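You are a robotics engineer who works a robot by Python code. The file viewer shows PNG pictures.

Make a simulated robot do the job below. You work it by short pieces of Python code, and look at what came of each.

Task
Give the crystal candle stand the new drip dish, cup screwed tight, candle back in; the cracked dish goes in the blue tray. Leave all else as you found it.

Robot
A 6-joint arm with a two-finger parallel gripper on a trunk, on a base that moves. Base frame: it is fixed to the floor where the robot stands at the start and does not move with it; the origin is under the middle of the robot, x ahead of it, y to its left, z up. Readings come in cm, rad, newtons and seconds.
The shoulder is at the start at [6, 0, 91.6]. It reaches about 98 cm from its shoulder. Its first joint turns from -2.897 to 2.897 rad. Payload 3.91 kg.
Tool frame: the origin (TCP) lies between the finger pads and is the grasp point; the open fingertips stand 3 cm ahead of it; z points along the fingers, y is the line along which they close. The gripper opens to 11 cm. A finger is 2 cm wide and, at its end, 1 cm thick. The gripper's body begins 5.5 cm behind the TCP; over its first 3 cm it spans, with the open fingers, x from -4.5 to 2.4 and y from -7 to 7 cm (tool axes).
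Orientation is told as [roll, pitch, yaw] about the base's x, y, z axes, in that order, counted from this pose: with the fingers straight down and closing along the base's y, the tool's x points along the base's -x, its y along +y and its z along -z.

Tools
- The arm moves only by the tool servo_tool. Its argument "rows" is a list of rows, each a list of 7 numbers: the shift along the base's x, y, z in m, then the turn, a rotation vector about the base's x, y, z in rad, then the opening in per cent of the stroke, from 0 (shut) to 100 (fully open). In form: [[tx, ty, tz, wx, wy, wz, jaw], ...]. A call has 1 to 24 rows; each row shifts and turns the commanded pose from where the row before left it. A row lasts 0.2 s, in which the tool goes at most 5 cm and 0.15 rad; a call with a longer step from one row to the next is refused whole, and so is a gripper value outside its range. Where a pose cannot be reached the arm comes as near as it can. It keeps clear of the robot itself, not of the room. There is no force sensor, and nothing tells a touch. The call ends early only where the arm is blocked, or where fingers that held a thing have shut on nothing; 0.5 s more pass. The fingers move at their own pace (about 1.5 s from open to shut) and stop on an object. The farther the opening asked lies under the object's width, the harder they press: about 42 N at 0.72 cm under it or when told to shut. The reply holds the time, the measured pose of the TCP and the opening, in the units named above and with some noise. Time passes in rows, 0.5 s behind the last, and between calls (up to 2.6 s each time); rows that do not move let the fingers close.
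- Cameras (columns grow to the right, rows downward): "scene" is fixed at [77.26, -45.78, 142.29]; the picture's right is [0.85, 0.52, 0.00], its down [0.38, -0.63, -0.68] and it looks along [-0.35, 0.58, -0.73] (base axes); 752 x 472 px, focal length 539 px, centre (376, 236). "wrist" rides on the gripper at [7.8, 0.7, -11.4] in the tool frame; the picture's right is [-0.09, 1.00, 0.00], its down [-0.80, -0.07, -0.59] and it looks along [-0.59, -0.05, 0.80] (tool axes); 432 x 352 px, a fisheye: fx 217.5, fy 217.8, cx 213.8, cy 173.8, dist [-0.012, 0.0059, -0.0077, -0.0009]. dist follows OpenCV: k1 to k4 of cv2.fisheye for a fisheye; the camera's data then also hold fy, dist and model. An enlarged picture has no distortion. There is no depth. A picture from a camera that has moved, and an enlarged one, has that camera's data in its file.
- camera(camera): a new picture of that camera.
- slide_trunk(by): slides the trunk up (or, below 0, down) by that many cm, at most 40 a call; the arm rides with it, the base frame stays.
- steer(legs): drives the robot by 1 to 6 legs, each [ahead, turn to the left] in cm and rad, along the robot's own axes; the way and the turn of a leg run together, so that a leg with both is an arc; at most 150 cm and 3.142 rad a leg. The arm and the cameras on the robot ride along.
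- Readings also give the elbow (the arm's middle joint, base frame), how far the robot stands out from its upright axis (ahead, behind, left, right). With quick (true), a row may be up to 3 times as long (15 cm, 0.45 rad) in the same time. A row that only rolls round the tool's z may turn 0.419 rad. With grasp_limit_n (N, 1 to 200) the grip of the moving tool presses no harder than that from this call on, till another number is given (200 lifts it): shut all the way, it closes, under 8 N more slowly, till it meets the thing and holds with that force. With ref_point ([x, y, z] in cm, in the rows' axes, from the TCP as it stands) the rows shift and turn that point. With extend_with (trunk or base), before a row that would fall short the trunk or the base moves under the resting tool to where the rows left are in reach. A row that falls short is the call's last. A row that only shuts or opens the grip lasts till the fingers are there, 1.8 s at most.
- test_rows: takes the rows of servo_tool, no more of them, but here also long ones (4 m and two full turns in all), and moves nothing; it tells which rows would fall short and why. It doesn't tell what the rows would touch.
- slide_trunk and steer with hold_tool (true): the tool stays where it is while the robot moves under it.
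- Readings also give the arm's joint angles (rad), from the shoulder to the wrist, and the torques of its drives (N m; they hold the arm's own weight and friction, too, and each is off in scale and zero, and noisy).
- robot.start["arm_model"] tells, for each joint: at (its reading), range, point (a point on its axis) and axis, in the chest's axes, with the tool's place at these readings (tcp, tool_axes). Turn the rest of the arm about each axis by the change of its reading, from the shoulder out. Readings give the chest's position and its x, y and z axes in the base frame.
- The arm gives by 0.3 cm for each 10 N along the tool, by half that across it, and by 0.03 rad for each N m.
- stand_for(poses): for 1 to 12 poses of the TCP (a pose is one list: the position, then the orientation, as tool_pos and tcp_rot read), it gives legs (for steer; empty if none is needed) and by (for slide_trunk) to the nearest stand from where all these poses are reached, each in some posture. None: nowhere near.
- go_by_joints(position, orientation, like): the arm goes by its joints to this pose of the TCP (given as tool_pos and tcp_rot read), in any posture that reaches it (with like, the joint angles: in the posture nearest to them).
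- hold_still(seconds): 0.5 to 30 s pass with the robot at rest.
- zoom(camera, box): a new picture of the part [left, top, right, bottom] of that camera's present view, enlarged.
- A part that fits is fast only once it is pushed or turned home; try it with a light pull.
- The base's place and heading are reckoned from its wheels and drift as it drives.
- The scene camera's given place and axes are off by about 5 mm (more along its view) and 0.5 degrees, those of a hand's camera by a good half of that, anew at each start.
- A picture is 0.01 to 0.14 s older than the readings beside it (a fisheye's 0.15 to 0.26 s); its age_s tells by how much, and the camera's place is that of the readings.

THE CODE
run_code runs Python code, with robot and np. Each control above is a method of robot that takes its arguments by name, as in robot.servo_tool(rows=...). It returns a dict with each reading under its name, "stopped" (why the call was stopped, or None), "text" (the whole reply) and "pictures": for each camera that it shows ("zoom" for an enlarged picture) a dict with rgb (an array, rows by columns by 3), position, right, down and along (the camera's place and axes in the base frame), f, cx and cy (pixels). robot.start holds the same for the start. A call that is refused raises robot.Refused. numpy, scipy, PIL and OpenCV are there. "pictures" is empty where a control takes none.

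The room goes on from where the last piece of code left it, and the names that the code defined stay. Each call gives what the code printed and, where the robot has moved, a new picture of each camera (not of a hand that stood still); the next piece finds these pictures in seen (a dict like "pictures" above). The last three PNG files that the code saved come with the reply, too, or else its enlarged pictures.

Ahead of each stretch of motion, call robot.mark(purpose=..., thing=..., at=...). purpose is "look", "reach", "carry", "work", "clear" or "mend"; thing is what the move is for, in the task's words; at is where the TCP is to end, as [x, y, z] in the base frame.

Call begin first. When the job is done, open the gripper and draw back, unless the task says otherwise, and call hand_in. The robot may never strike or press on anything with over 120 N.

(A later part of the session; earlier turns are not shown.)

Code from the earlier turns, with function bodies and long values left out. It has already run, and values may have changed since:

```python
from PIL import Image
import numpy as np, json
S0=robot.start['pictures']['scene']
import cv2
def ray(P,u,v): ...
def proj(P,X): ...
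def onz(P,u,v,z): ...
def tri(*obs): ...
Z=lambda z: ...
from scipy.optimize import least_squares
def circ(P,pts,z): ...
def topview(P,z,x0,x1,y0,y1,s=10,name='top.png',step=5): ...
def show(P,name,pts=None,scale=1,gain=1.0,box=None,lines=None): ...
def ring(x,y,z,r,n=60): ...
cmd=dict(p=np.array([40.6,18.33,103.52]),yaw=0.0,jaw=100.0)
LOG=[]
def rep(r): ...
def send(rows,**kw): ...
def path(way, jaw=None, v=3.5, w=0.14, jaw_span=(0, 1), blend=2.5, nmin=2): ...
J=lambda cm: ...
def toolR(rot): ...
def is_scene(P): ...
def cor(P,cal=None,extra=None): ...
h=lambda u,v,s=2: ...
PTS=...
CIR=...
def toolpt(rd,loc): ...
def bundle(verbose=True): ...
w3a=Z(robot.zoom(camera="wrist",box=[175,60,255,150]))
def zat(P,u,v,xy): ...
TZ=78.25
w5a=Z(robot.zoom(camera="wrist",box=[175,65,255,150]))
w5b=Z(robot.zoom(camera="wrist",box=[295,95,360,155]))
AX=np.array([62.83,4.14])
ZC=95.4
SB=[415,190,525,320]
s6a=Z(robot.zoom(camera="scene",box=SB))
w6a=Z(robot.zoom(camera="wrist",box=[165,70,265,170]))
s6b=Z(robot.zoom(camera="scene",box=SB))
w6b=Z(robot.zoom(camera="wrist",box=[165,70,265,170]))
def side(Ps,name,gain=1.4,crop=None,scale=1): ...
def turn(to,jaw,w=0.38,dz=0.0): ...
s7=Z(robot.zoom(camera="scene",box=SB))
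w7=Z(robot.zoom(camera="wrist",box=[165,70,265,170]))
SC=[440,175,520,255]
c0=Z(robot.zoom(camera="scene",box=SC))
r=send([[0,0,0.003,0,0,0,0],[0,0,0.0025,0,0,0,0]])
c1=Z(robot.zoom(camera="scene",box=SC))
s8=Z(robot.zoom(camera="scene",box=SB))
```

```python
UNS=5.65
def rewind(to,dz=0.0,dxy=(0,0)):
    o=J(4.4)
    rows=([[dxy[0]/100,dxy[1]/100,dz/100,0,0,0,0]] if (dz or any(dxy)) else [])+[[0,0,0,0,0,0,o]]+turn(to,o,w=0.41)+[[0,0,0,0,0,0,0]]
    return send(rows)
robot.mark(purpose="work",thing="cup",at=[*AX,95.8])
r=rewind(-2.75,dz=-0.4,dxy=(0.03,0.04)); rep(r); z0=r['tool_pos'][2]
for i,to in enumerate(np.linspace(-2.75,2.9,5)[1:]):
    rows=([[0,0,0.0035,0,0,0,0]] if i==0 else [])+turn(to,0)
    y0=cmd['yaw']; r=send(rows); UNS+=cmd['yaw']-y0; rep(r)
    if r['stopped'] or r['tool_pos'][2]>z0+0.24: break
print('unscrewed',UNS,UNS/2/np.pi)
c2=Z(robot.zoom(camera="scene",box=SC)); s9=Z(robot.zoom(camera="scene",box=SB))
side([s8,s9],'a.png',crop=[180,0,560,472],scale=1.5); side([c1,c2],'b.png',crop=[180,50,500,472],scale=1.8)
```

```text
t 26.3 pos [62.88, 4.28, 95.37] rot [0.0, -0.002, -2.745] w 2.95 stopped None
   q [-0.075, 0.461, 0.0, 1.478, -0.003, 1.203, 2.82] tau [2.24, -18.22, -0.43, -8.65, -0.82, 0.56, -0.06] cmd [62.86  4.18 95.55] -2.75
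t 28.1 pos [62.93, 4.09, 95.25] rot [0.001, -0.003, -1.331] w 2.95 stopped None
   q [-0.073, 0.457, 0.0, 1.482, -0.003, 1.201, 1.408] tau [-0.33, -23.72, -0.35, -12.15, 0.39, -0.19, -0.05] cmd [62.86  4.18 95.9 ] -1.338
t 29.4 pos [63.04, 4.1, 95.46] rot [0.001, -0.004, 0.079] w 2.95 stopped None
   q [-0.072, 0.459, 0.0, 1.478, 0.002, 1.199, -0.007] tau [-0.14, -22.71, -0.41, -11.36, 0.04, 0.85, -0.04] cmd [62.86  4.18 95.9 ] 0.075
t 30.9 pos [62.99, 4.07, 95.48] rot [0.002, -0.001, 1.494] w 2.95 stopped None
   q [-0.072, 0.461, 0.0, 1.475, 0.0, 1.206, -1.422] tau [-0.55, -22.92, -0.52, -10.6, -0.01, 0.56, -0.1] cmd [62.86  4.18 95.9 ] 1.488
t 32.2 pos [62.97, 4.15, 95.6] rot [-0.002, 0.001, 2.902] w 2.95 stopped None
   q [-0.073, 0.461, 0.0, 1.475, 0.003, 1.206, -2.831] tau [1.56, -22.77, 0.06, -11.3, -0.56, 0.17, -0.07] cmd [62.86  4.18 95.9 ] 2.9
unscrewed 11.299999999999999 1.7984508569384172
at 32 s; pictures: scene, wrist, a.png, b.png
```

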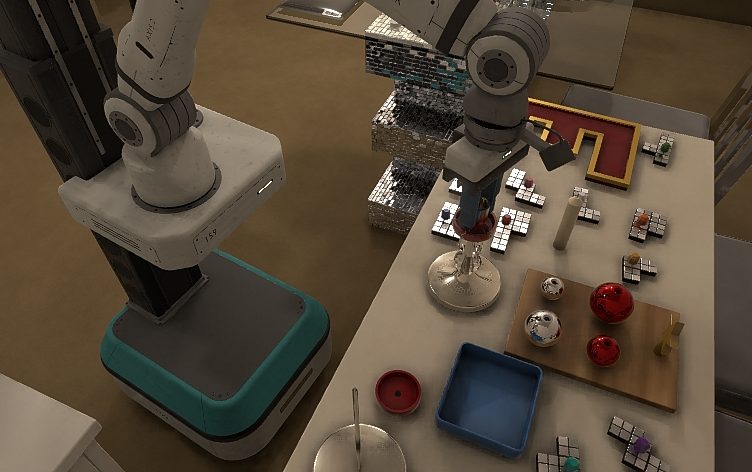

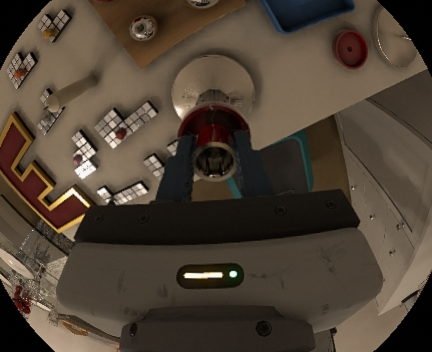

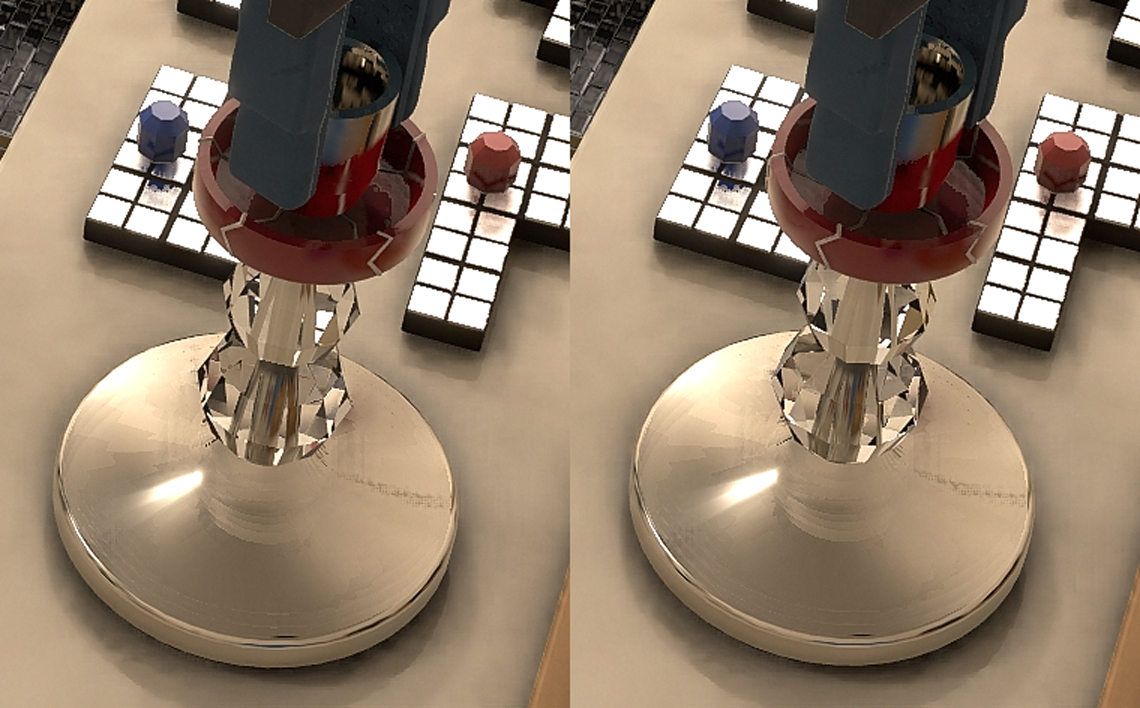

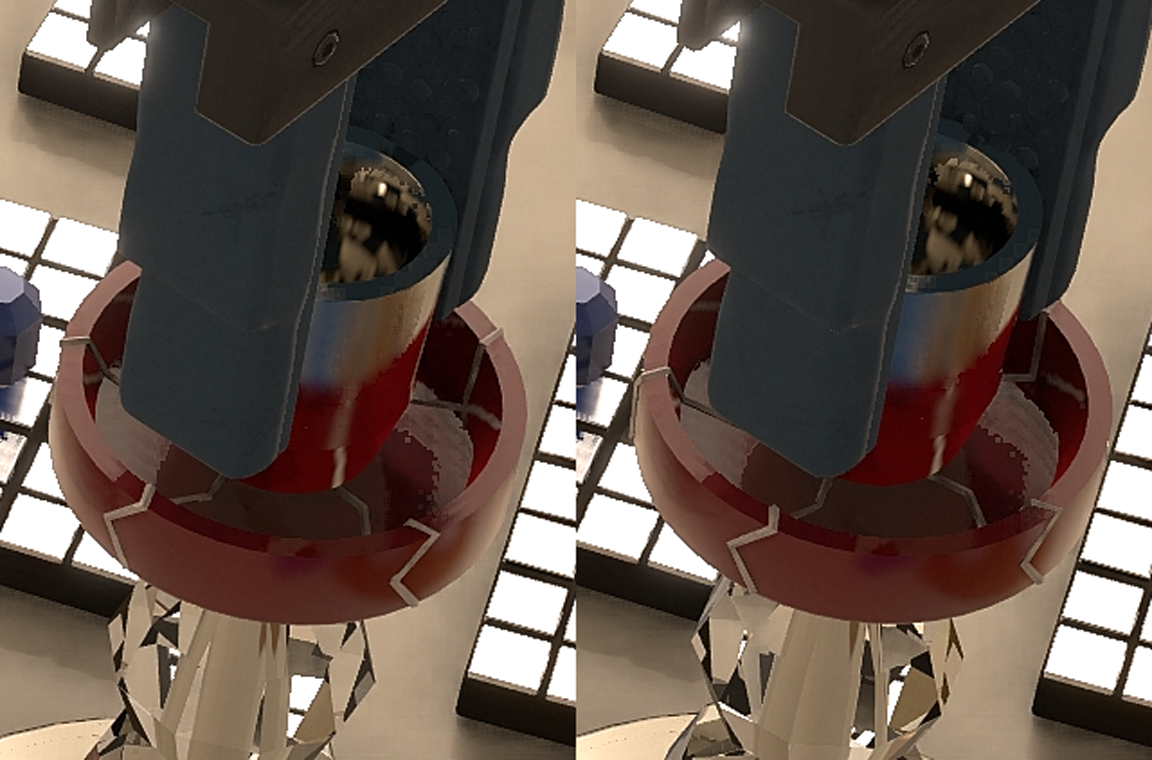

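```python
def az(P,pts,z,c): 
    return [round(float(np.degrees(np.arctan2(*(onz(cor(P),u,v,z)[:2]-c)[::-1]))),1) for u,v in pts]
b2=lambda u,v,k:((u/1.8-320*k)+180,v/1.8+50)
print('before',az(c1,[b2(63,341,0),b2(143,507,0),b2(434,534,0),b2(502,335,0)],91.77,AX))
print('now',az(c2,[b2(640,375,1),b2(775,532,1),b2(1058,511,1)],91.77,AX+[0.1,0.06]))
print('start',az(w5a,[h(277,311),h(640,355),h(650,675),h(193,640)],91.77,AX),az(w3a,[(108,203),(175,113),(292,141),(298,278)],91.77,AX))
r=rewind(-2.75,dz=-0.3,dxy=(0.02,0.0)); rep(r)
c3=Z(robot.zoom(camera="scene",box=SC))
r=send(turn(2.9,0)); UNS+=5.65; rep(r)
c4=Z(robot.zoom(camera="scene",box=SC))
r=send([[0,0,0.003,0,0,0,0],[0,0,0.002,0,0,0,0]]); rep(r)
c5=Z(robot.zoom(camera="scene",box=SC)); s10=Z(robot.zoom(camera="scene",box=SB))
side([s9,s10],'a.png',crop=[180,0,560,472],scale=1.5); side([c3,c4,c5],'b.png',crop=[180,50,500,472],scale=1.5)
```

```text
before [-166.8, -105.3, -28.4, 50.8]
now [-154.7, -91.8, -15.2]
start [51.0, -29.4, -104.4, 130.8] [-103.5, -164.2, 130.0, 50.3]
t 36.8 pos [62.96, 4.28, 95.63] rot [0.0, 0.0, -2.748] w 2.95 stopped None
   q [-0.075, 0.461, 0.0, 1.475, 0.0, 1.204, 2.822] tau [2.24, -18.52, -0.69, -9.1, -0.89, -0.14, -0.01] cmd [62.88  4.18 95.6 ] -2.75
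t 40.5 pos [62.93, 4.23, 95.65] rot [0.0, -0.001, 2.908] w 2.95 stopped None
   q [-0.073, 0.461, 0.0, 1.473, 0.002, 1.21, -2.834] tau [3.77, -16.86, -0.67, -7.53, -1.0, 0.1, -0.1] cmd [62.88  4.18 95.6 ] 2.9
t 41.0 pos [62.97, 4.23, 95.66] rot [0.0, -0.005, 2.909] w 2.95 stopped None
   q [-0.075, 0.461, 0.0, 1.471, 0.002, 1.213, -2.834] tau [2.34, -21.57, -0.6, -11.53, -0.7, 0.04, -0.06] cmd [62.88  4.18 96.1 ] 2.9
at 41 s; pictures: scene, wrist, a.png, b.png
```

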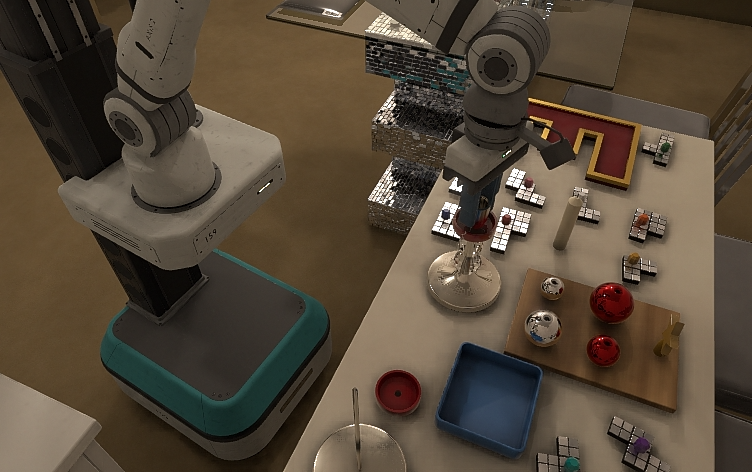

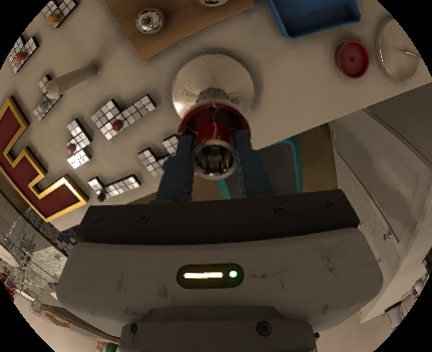

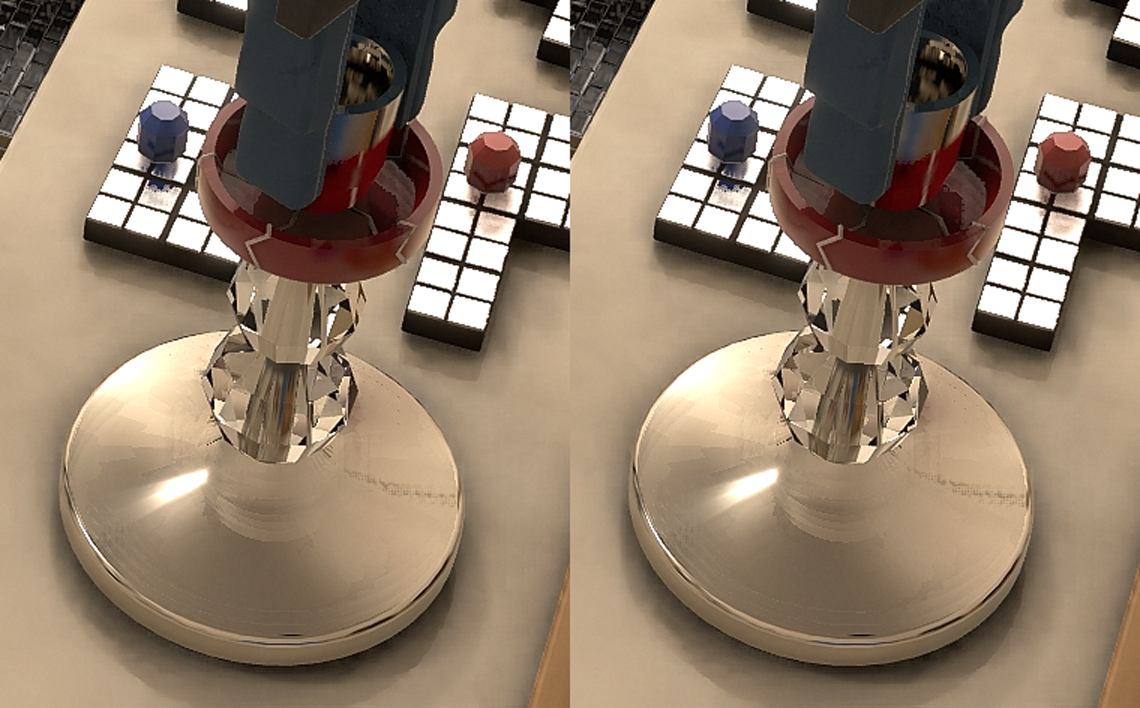

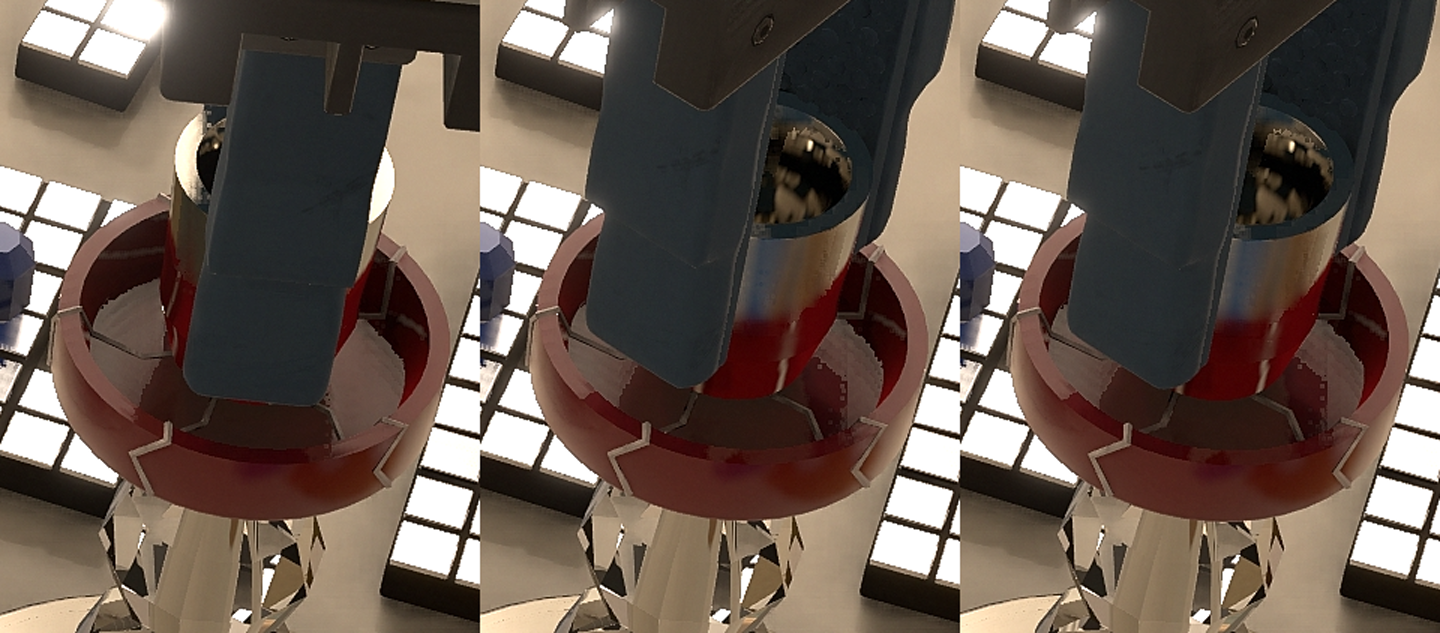

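```python
r=rewind(-2.75,dz=-0.38,dxy=(0.0,0.06)); rep(r)
c3=Z(robot.zoom(camera="scene",box=SC))
r=send(turn(2.9,0)); UNS+=5.65; rep(r)
c6=Z(robot.zoom(camera="scene",box=SC))
r=send([[0,0,0.003,0,0,0,0],[0,0,0.002,0,0,0,0]]); rep(r)
c7=Z(robot.zoom(camera="scene",box=SC)); s11=Z(robot.zoom(camera="scene",box=SB))
side([s10,s11],'a.png',crop=[180,0,560,472],scale=1.5); side([c4,c6,c7],'b.png',crop=[180,50,500,472],scale=1.5)
```

```text
t 46.1 pos [62.94, 4.26, 95.62] rot [0.004, 0.002, -2.749] w 2.94 stopped None
   q [-0.077, 0.459, 0.0, 1.477, -0.002, 1.204, 2.826] tau [2.13, -18.41, -0.4, -9.15, -0.81, -0.26, 0.01] cmd [62.88  4.24 95.72] -2.75
t 49.8 pos [62.94, 4.36, 95.85] rot [0.002, 0.0, 2.908] w 2.94 stopped None
   q [-0.077, 0.459, 0.0, 1.473, -0.002, 1.21, -2.829] tau [2.5, -17.2, -0.44, -7.12, -0.86, 0.41, -0.06] cmd [62.88  4.24 95.72] 2.9
t 50.4 pos [62.99, 4.32, 95.87] rot [0.002, -0.002, 2.905] w 2.94 stopped None
   q [-0.075, 0.461, 0.0, 1.47, 0.0, 1.216, -2.831] tau [1.43, -22.11, -0.78, -12.44, -0.4, -0.09, 0.09] cmd [62.88  4.24 96.22] 2.9
at 50 s; pictures: scene, wrist, a.png, b.png
```

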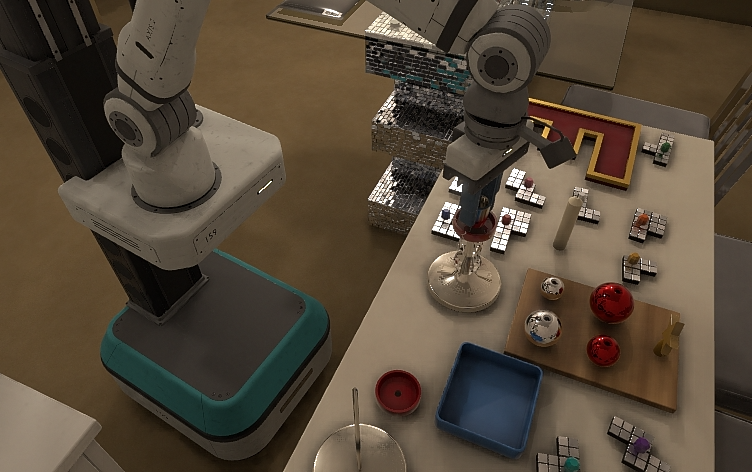

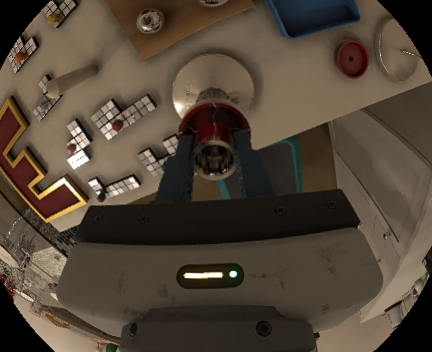

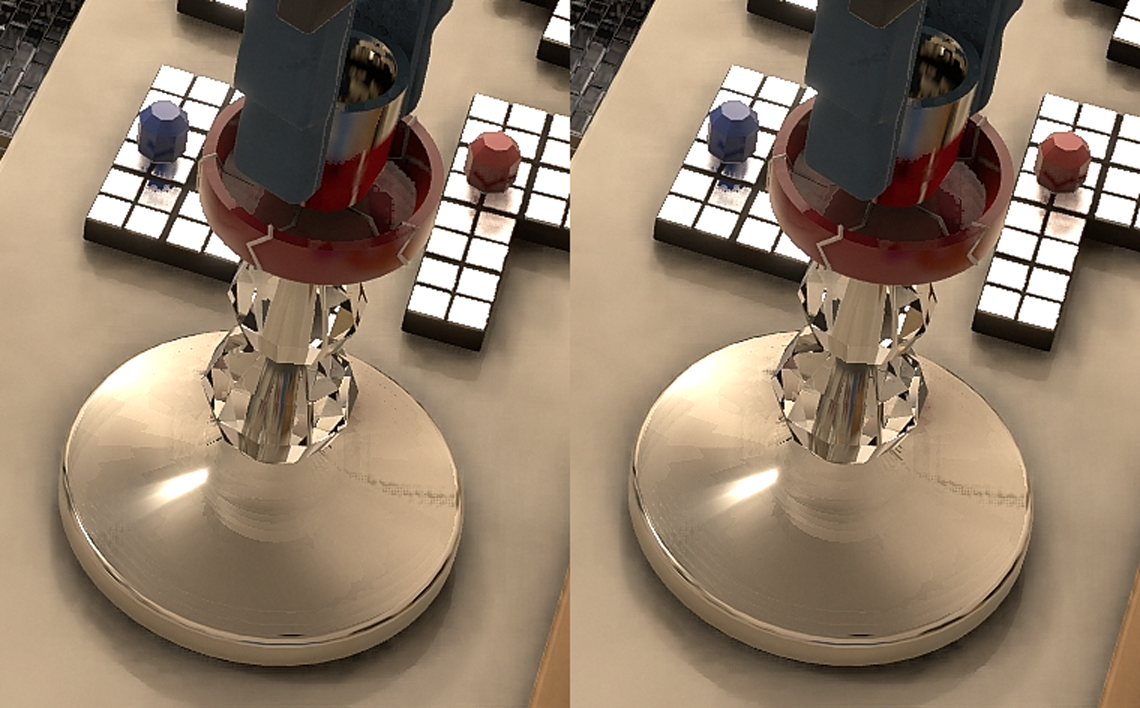

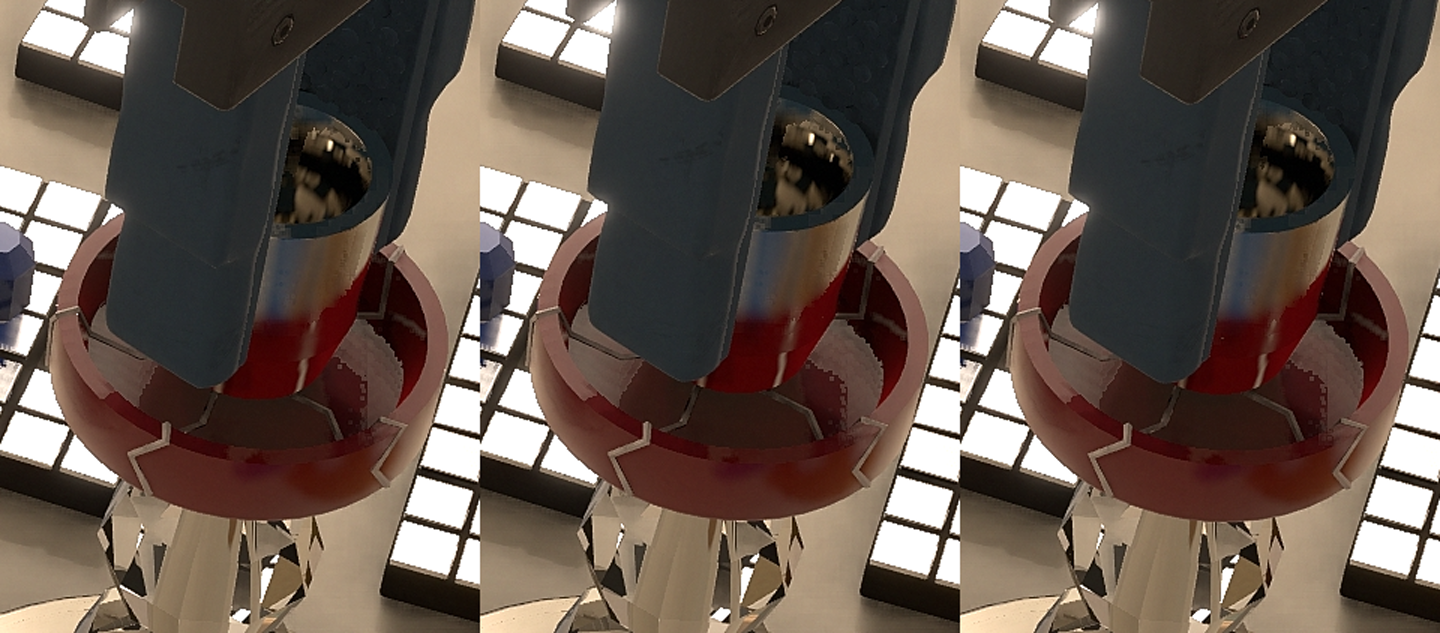

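```python
def edge(P,u0,u1,v0,v1,fn,sign):
    a=fn(P['rgb'][v0:v1,u0:u1].astype(float)).mean(1); g=sign*np.diff(a); i=int(np.argmax(g)); lo,hi=max(0,i-2),min(len(g),i+3)
    w=np.clip(g[lo:hi],0,None); return round(float(v0+0.5+(w*np.arange(lo,hi)).sum()/w.sum()),2)
G=lambda a:a[...,1]
def cupmeas(P): return edge(P,362,374,285,335,G,1), edge(P,345,360,385,405,G,1)
for nm,P in [('c0',c0),('c1',c1),('c2',c2),('c4',c4),('c5',c5),('c6',c6),('c7',c7)]: print(nm,cupmeas(P))
r=rewind(-2.75,dz=-0.38,dxy=(0.0,0.04)); rep(r)
r=send(turn(2.9,0)); UNS+=5.65; rep(r)
c8=Z(robot.zoom(camera="scene",box=SC)); print('c8',cupmeas(c8))
side([c4,c6,c8],'b.png',crop=[180,50,500,472],scale=1.5)
```

```text
c0 (297.5, 396.44)
c1 (322.08, 396.77)
c2 (316.89, 396.13)
c4 (314.23, 396.38)
c5 (314.75, 397.37)
c6 (310.09, 396.43)
c7 (310.66, 397.43)
t 55.5 pos [62.77, 4.2, 95.76] rot [-0.002, -0.003, -2.748] w 2.95 stopped None
   q [-0.075, 0.461, 0.0, 1.473, 0.0, 1.213, 2.824] tau [1.98, -18.41, -0.32, -8.73, -0.65, -0.23, 0.03] cmd [62.88  4.28 95.84] -2.75
t 59.1 pos [62.88, 4.34, 95.81] rot [-0.001, -0.004, 2.901] w 2.95 stopped None
   q [-0.077, 0.461, 0.0, 1.47, 0.002, 1.216, -2.827] tau [1.19, -18.44, -0.5, -8.93, -0.61, -0.42, -0.03] cmd [62.88  4.28 95.84] 2.9
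c8 (309.23, 396.78)
at 59 s; pictures: scene, wrist, b.png
```

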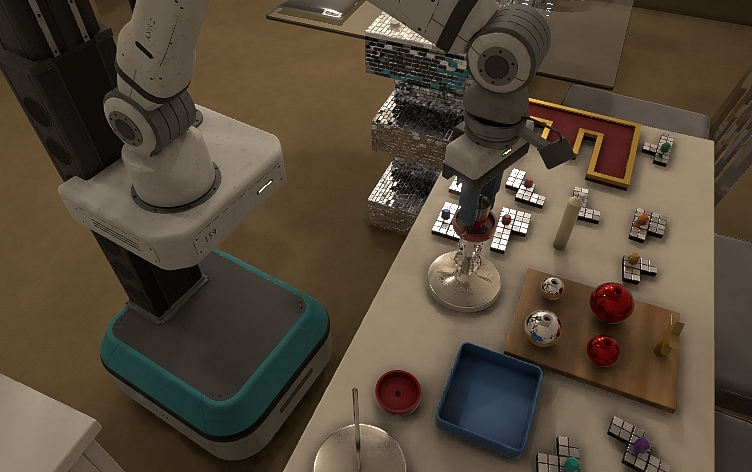

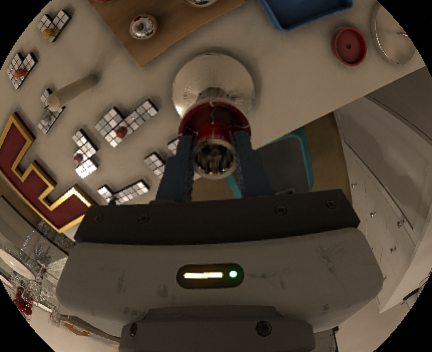

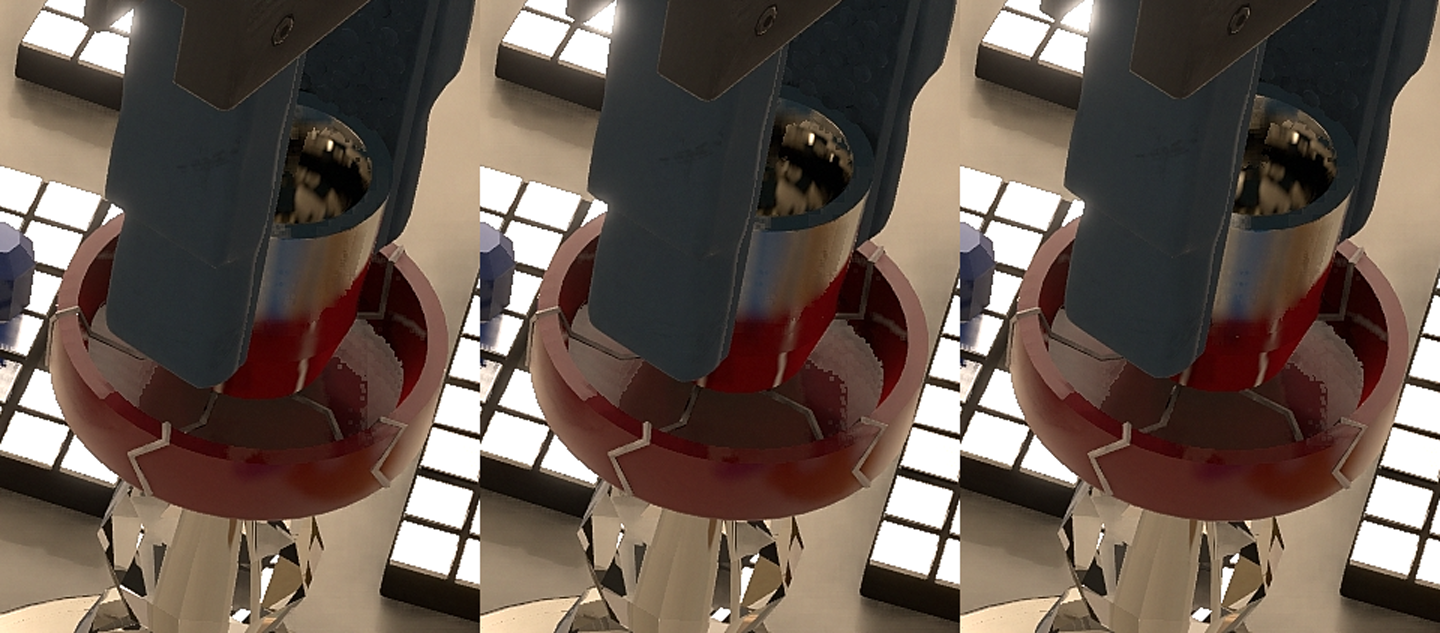

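```python
R9=LOG[-1]; w9=Z(robot.zoom(camera="wrist",box=[175,110,255,190]))
robot.mark(purpose="carry",thing="cup",at=[59.5,-7.5,83.3])
r=send([[0,0,0.003,0,0,0,0],[0,0,0.004,0,0,0,0]]); rep(r)
c9=Z(robot.zoom(camera="scene",box=SC)); m=cupmeas(c9); print(m)
if abs(m[1]-396.8)<1.5 and r['tool_pos'][2]>96.25:
    r=send(path([(*cmd['p'][:2],99.5,2.9)],v=1.5)); rep(r)
R10=LOG[-1]
c10=Z(robot.zoom(camera="scene",box=[440,165,520,245])); w10=Z(robot.zoom(camera="wrist",box=[170,85,260,185]))
show(c10,'a.png',None,1.5,1.7); show(w10,'b.png',None,2,1.7)
```

```text
t 60.0 pos [62.9, 4.36, 96.46] rot [0.002, -0.002, 2.898] w 2.95 stopped None
   q [-0.075, 0.456, 0.0, 1.457, -0.002, 1.232, -2.822] tau [0.65, -19.33, -0.34, -9.29, -0.12, 0.19, 0.0] cmd [62.88  4.28 96.54] 2.9
(292.26, 396.75)
t 61.1 pos [63.08, 4.21, 99.42] rot [0.002, -0.002, 2.897] w 2.95 stopped None
   q [-0.075, 0.442, 0.0, 1.401, -0.002, 1.302, -2.822] tau [0.47, -18.13, -0.4, -9.18, -0.13, 0.14, -0.05] cmd [62.88  4.28 99.5 ] 2.9
at 61 s; pictures: scene, wrist, a.png, b.png
```

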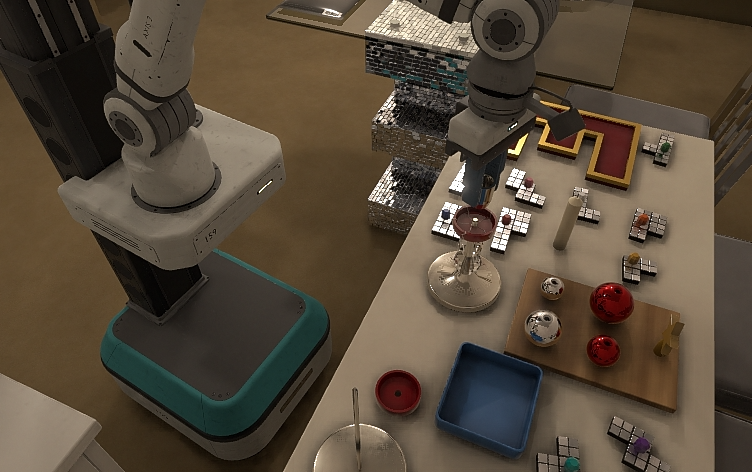

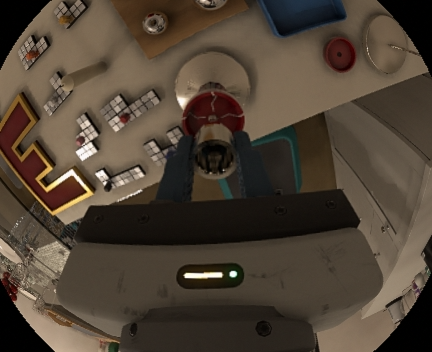

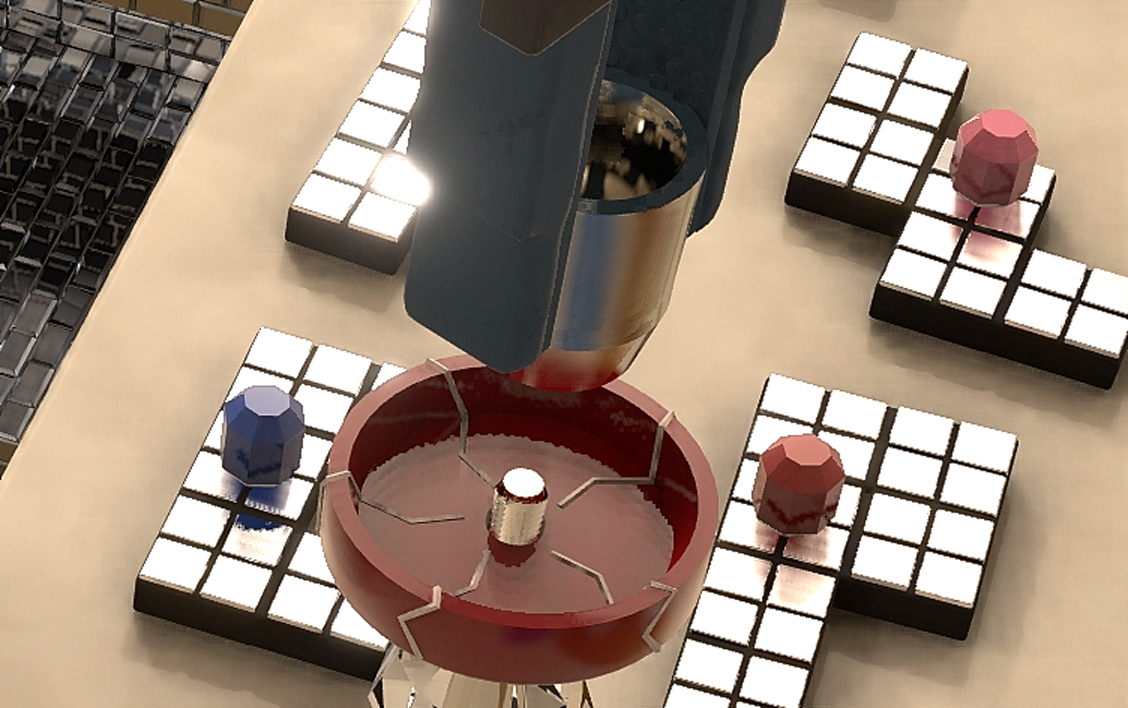

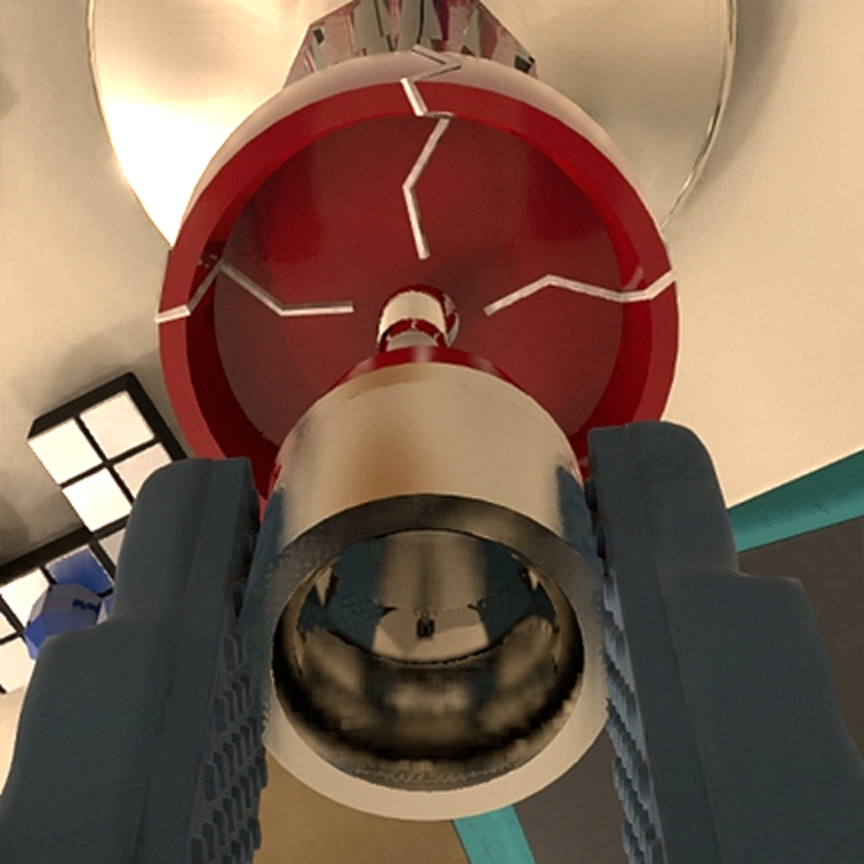

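```python
g=lambda u,v:(u/1.5,v/1.5)
def fitc(obs,x0,fix={}):
    free=[i for i in range(4) if i not in fix]
    def full(x):
        c=np.zeros(4); c[free]=x
        for k,v in fix.items(): c[k]=v
        return c
    O=[(cor(P),u,v) for P,u,v in obs]
    r=least_squares(lambda x:[np.linalg.norm(onz(P,u,v,full(x)[2])[:2]-full(x)[:2])-full(x)[3] for P,u,v in O],np.array(x0,float)[free])
    return full(r.x).round(3), round(float(np.abs(r.fun).max()),3)
cuptop=[(w10,*h(*p)) for p in [(428,494),(428,819),(300,552),(555,550),(310,775),(548,775)]]+[(c10,*g(*p)) for p in [(707,152),(610,214),(670,200)]]
print('cup top',fitc(cuptop,[63,4.3,99,1.6]), R10['tool_pos'])
cupb=[(c10,*g(*p)) for p in [(565,391),(520,381),(610,381),(633,361)]]+[(w10,*h(*p)) for p in [(428,346),(360,365),(495,364)]]
print('cup bottom',fitc(cupb,[63,4.3,95,1.2]))
ct=fitc(cuptop,[63,4.3,99,1.6])[0]
print('cup bottom',fitc(cupb,[63,4.3,95,1.2],{0:ct[0],1:ct[1]}))
dr=[(w10,*h(*p)) for p in [(160,330),(678,325),(420,82),(230,160),(610,160)]]+[(c10,*g(*p)) for p in [(329,475),(716,505),(520,628),(400,590),(640,600)]]
print('dish',fitc(dr,[63,4.3,91.7,2.95]))
for xy in ([62.93,4.28],):
    print('rod top',zat(c10,*g(522.5,483),xy),'floor',zat(c10,*g(516,521),xy))
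print(fitc([(c10,*g(*p)) for p in [(501,482),(544,484),(523,467),(522,499)]],[63,4.3,91.5,.3],{2:91.45}))
print(fitc([(c10,*g(*p)) for p in [(493,490),(548,494)]],[63,4.3,91.3,.4],{2:91.3,1:4.28}))
show(cor(seen['scene']),'a.png',None,2.5,1.2,box=[300,200,600,472],lines=[ring(59.5,-7.5,TZ,1.6),ring(59.5,-7.5,TZ,4)])
```

```text
cup top (array([63.033,  4.256, 98.856,  1.536]), 0.063) [63.08, 4.21, 99.42]
cup bottom (array([63.001,  4.237, 95.104,  1.234]), 0.026)
cup bottom (array([63.033,  4.256, 95.054,  1.191]), 0.028)
dish (array([62.835,  4.383, 91.693,  2.97 ]), 0.12)
rod top [62.91  4.27 91.84] floor [62.92  4.28 91.01]
(array([62.795,  4.654, 91.45 ,  0.337]), 0.009)
(array([62.958,  4.28 , 91.3  ,  0.551]), 0.0)
at 61 s; pictures: a.png
```

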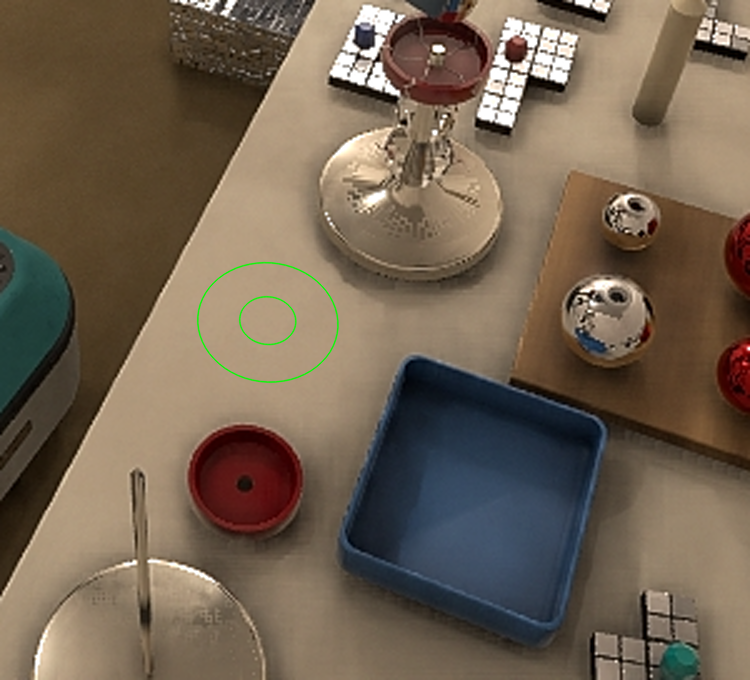

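```python
KP=np.array([60.0,-7.7]); AX=np.array([62.9,4.28])
robot.mark(purpose="carry",thing="cup",at=[*KP,82.55])
rows=path([(*KP,99.5,1.9),(*KP,83.5,1.6)],blend=5)+[[0,0,-0.0055,0,0,0,0],[0,0,-0.003,0,0,0,0],[0,0,-0.0012,0,0,0,0]]
r=send(rows); rep(r); R11=LOG[-1]
u,v=proj(cor(S0),[*KP,80])[0]; KB=[int(u-45),int(v-45),int(u+45),int(v+35)]
k1=Z(robot.zoom(camera="scene",box=KB)); w11=Z(robot.zoom(camera="wrist",box=[170,85,260,185]))
d0=Z(robot.zoom(camera="scene",box=SC))
show(k1,'a.png',None,1.3,1.5); show(w11,'b.png',None,1.5,1.5); show(d0,'c.png',None,1.5,1.6)
```

```text
t 64.6 pos [59.97, -7.61, 82.41] rot [0.005, 0.004, 1.602] w 2.95 stopped None
   q [0.14, 0.545, 0.0, 1.728, -0.005, 0.874, -1.738] tau [0.4, -19.2, -0.5, -7.53, -0.13, 0.11, -0.04] cmd [60.   -7.7  82.53] 1.6
at 65 s; pictures: scene, wrist, a.png, b.png, c.png
```

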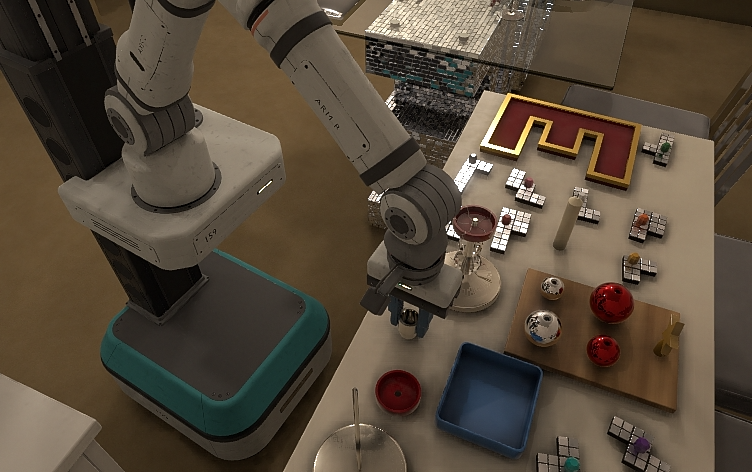

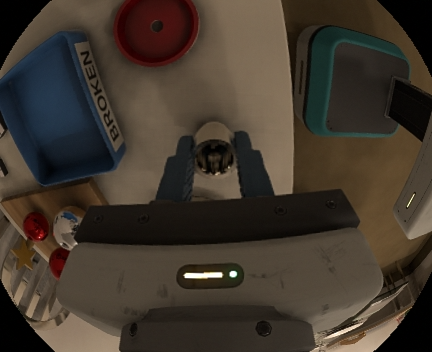

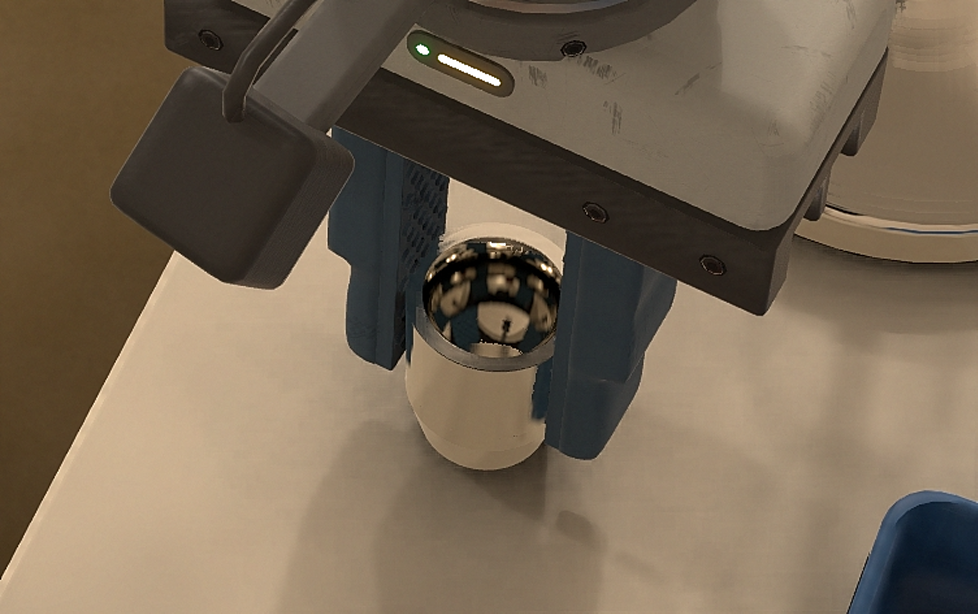

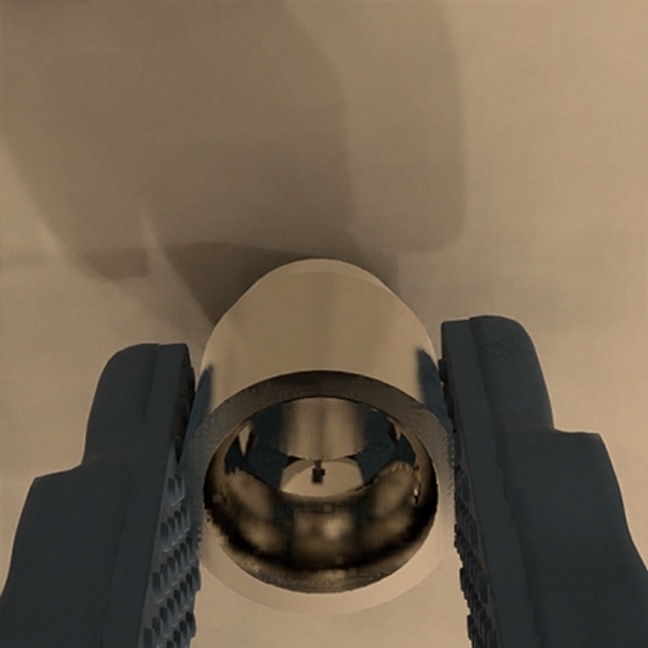

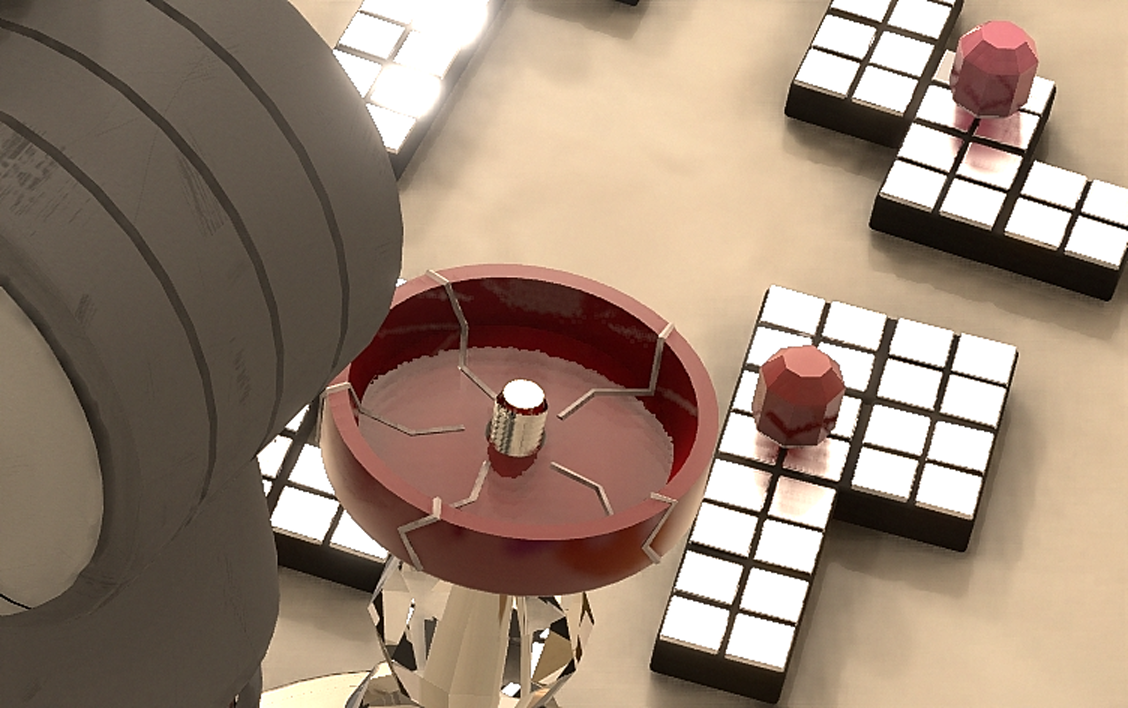

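```python
w11b=Z(robot.zoom(camera="wrist",box=[110,0,205,75]))
r=send([[0,0,-0.002,0,0,0,0]]); rep(r); R12=LOG[-1]
k2=Z(robot.zoom(camera="scene",box=KB))
side([k1,k2],'a.png',crop=[240,140,520,420],scale=2); show(w11b,'b.png',None,2,1.6)
for P in (k1,k2): print(edge(P,368,380,350,375,G,-1))
print(proj(cor(k2),[[*KP,78.2],[*KP,78.0]]))
```

```text
t 65.1 pos [60.1, -7.79, 82.32] rot [0.006, 0.004, 1.602] w 2.95 stopped None
   q [0.14, 0.546, 0.0, 1.728, -0.005, 0.871, -1.74] tau [0.51, -19.41, -0.38, -7.57, -0.11, 0.12, -0.12] cmd [60.   -7.7  82.33] 1.6
360.98
364.71
[[377.681 310.815]
 [377.334 315.344]]
at 65 s; pictures: scene, wrist, a.png, b.png
```

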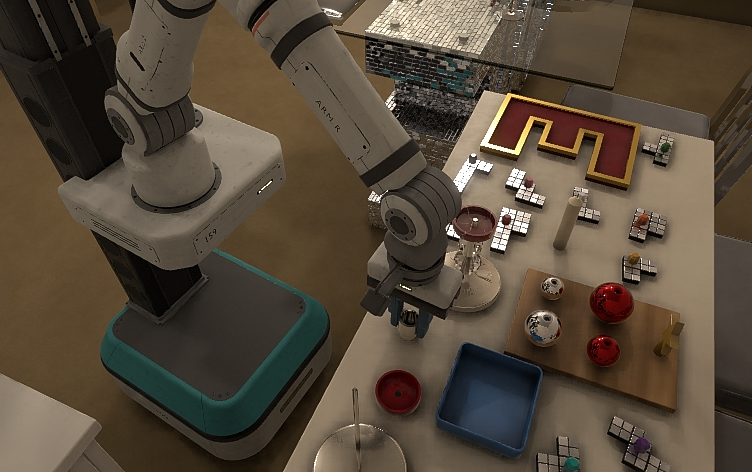

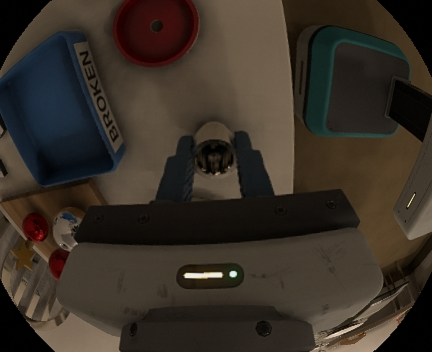

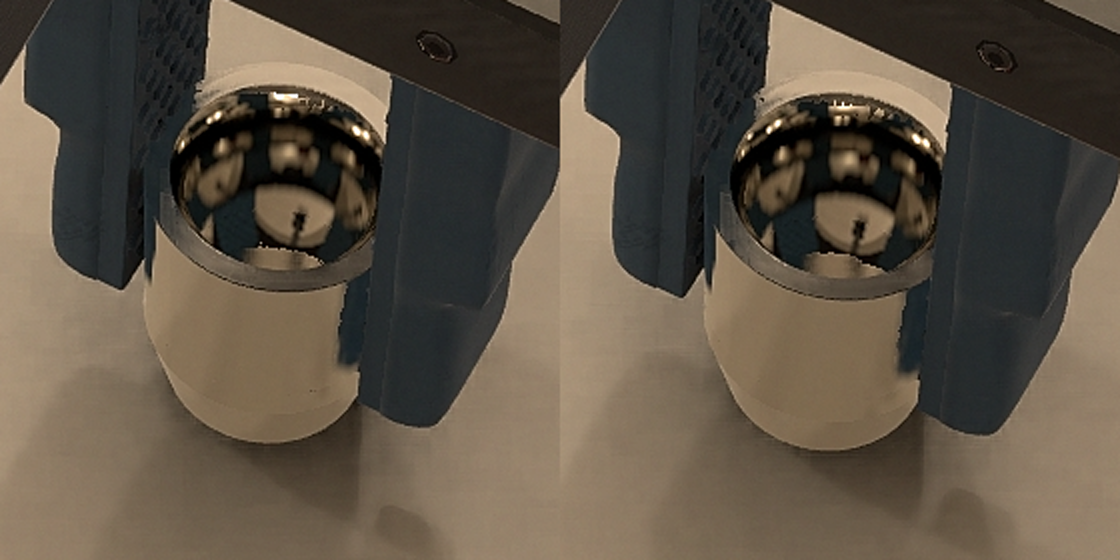

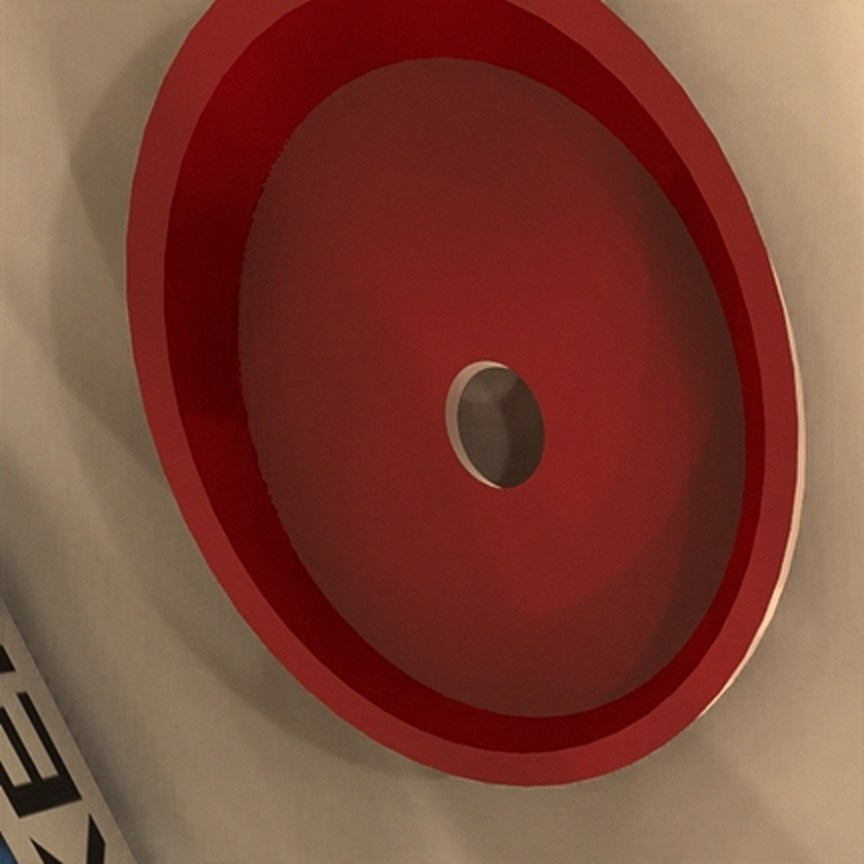

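```python
r=send([[0,0,-0.002,0,0,0,0]]); rep(r); R12=LOG[-1]
k3=Z(robot.zoom(camera="scene",box=KB))
print(edge(k3,368,380,350,380,G,-1))
side([k2,k3],'a.png',crop=[240,140,520,420],scale=2)
PTS['hole']+= [(w11b,*h(495.5,425)),(w5b,*h(339,469))]
CIR['new'][1].extend([(w11b,*h(*p)) for p in [(127,270),(530,786),(797,450),(215,0),(603,0)]]+[(w5b,*h(*p)) for p in [(529,425),(305,629),(415,327),(195,525)]])
B=bundle(False)
```

```text
t 65.5 pos [60.09, -7.8, 82.31] rot [0.005, 0.004, 1.602] w 2.95 stopped None
   q [0.14, 0.546, 0.0, 1.728, -0.005, 0.869, -1.74] tau [0.71, -15.92, -0.45, -6.82, 0.0, -0.2, -0.06] cmd [60.   -7.7  82.13] 1.6
364.8
scene [ 0.314 -0.492 -1.361] [-0.091  0.164  0.258] wrist [-0.165 -0.009 -0.303] [0.015 0.2   0.107]
hole [ 63.448 -16.978  78.52 ] [0.03 0.04 0.1 ] 0.7
wick [ 62.835   4.174 104.137] [0.03 0.03 0.07] 0.0
wickb [ 62.854   4.177 103.413] [0.03 0.03 0.07] 0.0
cup [62.844  4.161 94.851  1.602] [0.02 0.02 0.06 0.01] 0.9
dish [62.842  4.151 91.766  2.956] [0.02 0.02 0.08 0.02] 2.6
cand [ 62.826   4.191 102.538   1.045] [0.03 0.04 0.07 0.02] 0.5
new [ 63.459 -16.972  79.332   2.936] [0.03 0.04 0.09 0.02] 1.0
cbot [62.884  4.071 97.871  1.044] [0.03 0.04 0.09 0.03] 0.6
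cupin [62.857  4.144 94.88   1.284] [0.03 0.03 0.07 0.02] 0.4
fix [-0.2 -0.9 -0.1 -0.4 -0.2  0.1 -0.1 -0.2 -1.   0.3  2.3  1.9  2.8 -2.7
 -0.3  2.3  0.5 -1.3]
at 66 s; pictures: scene, wrist, a.png
```

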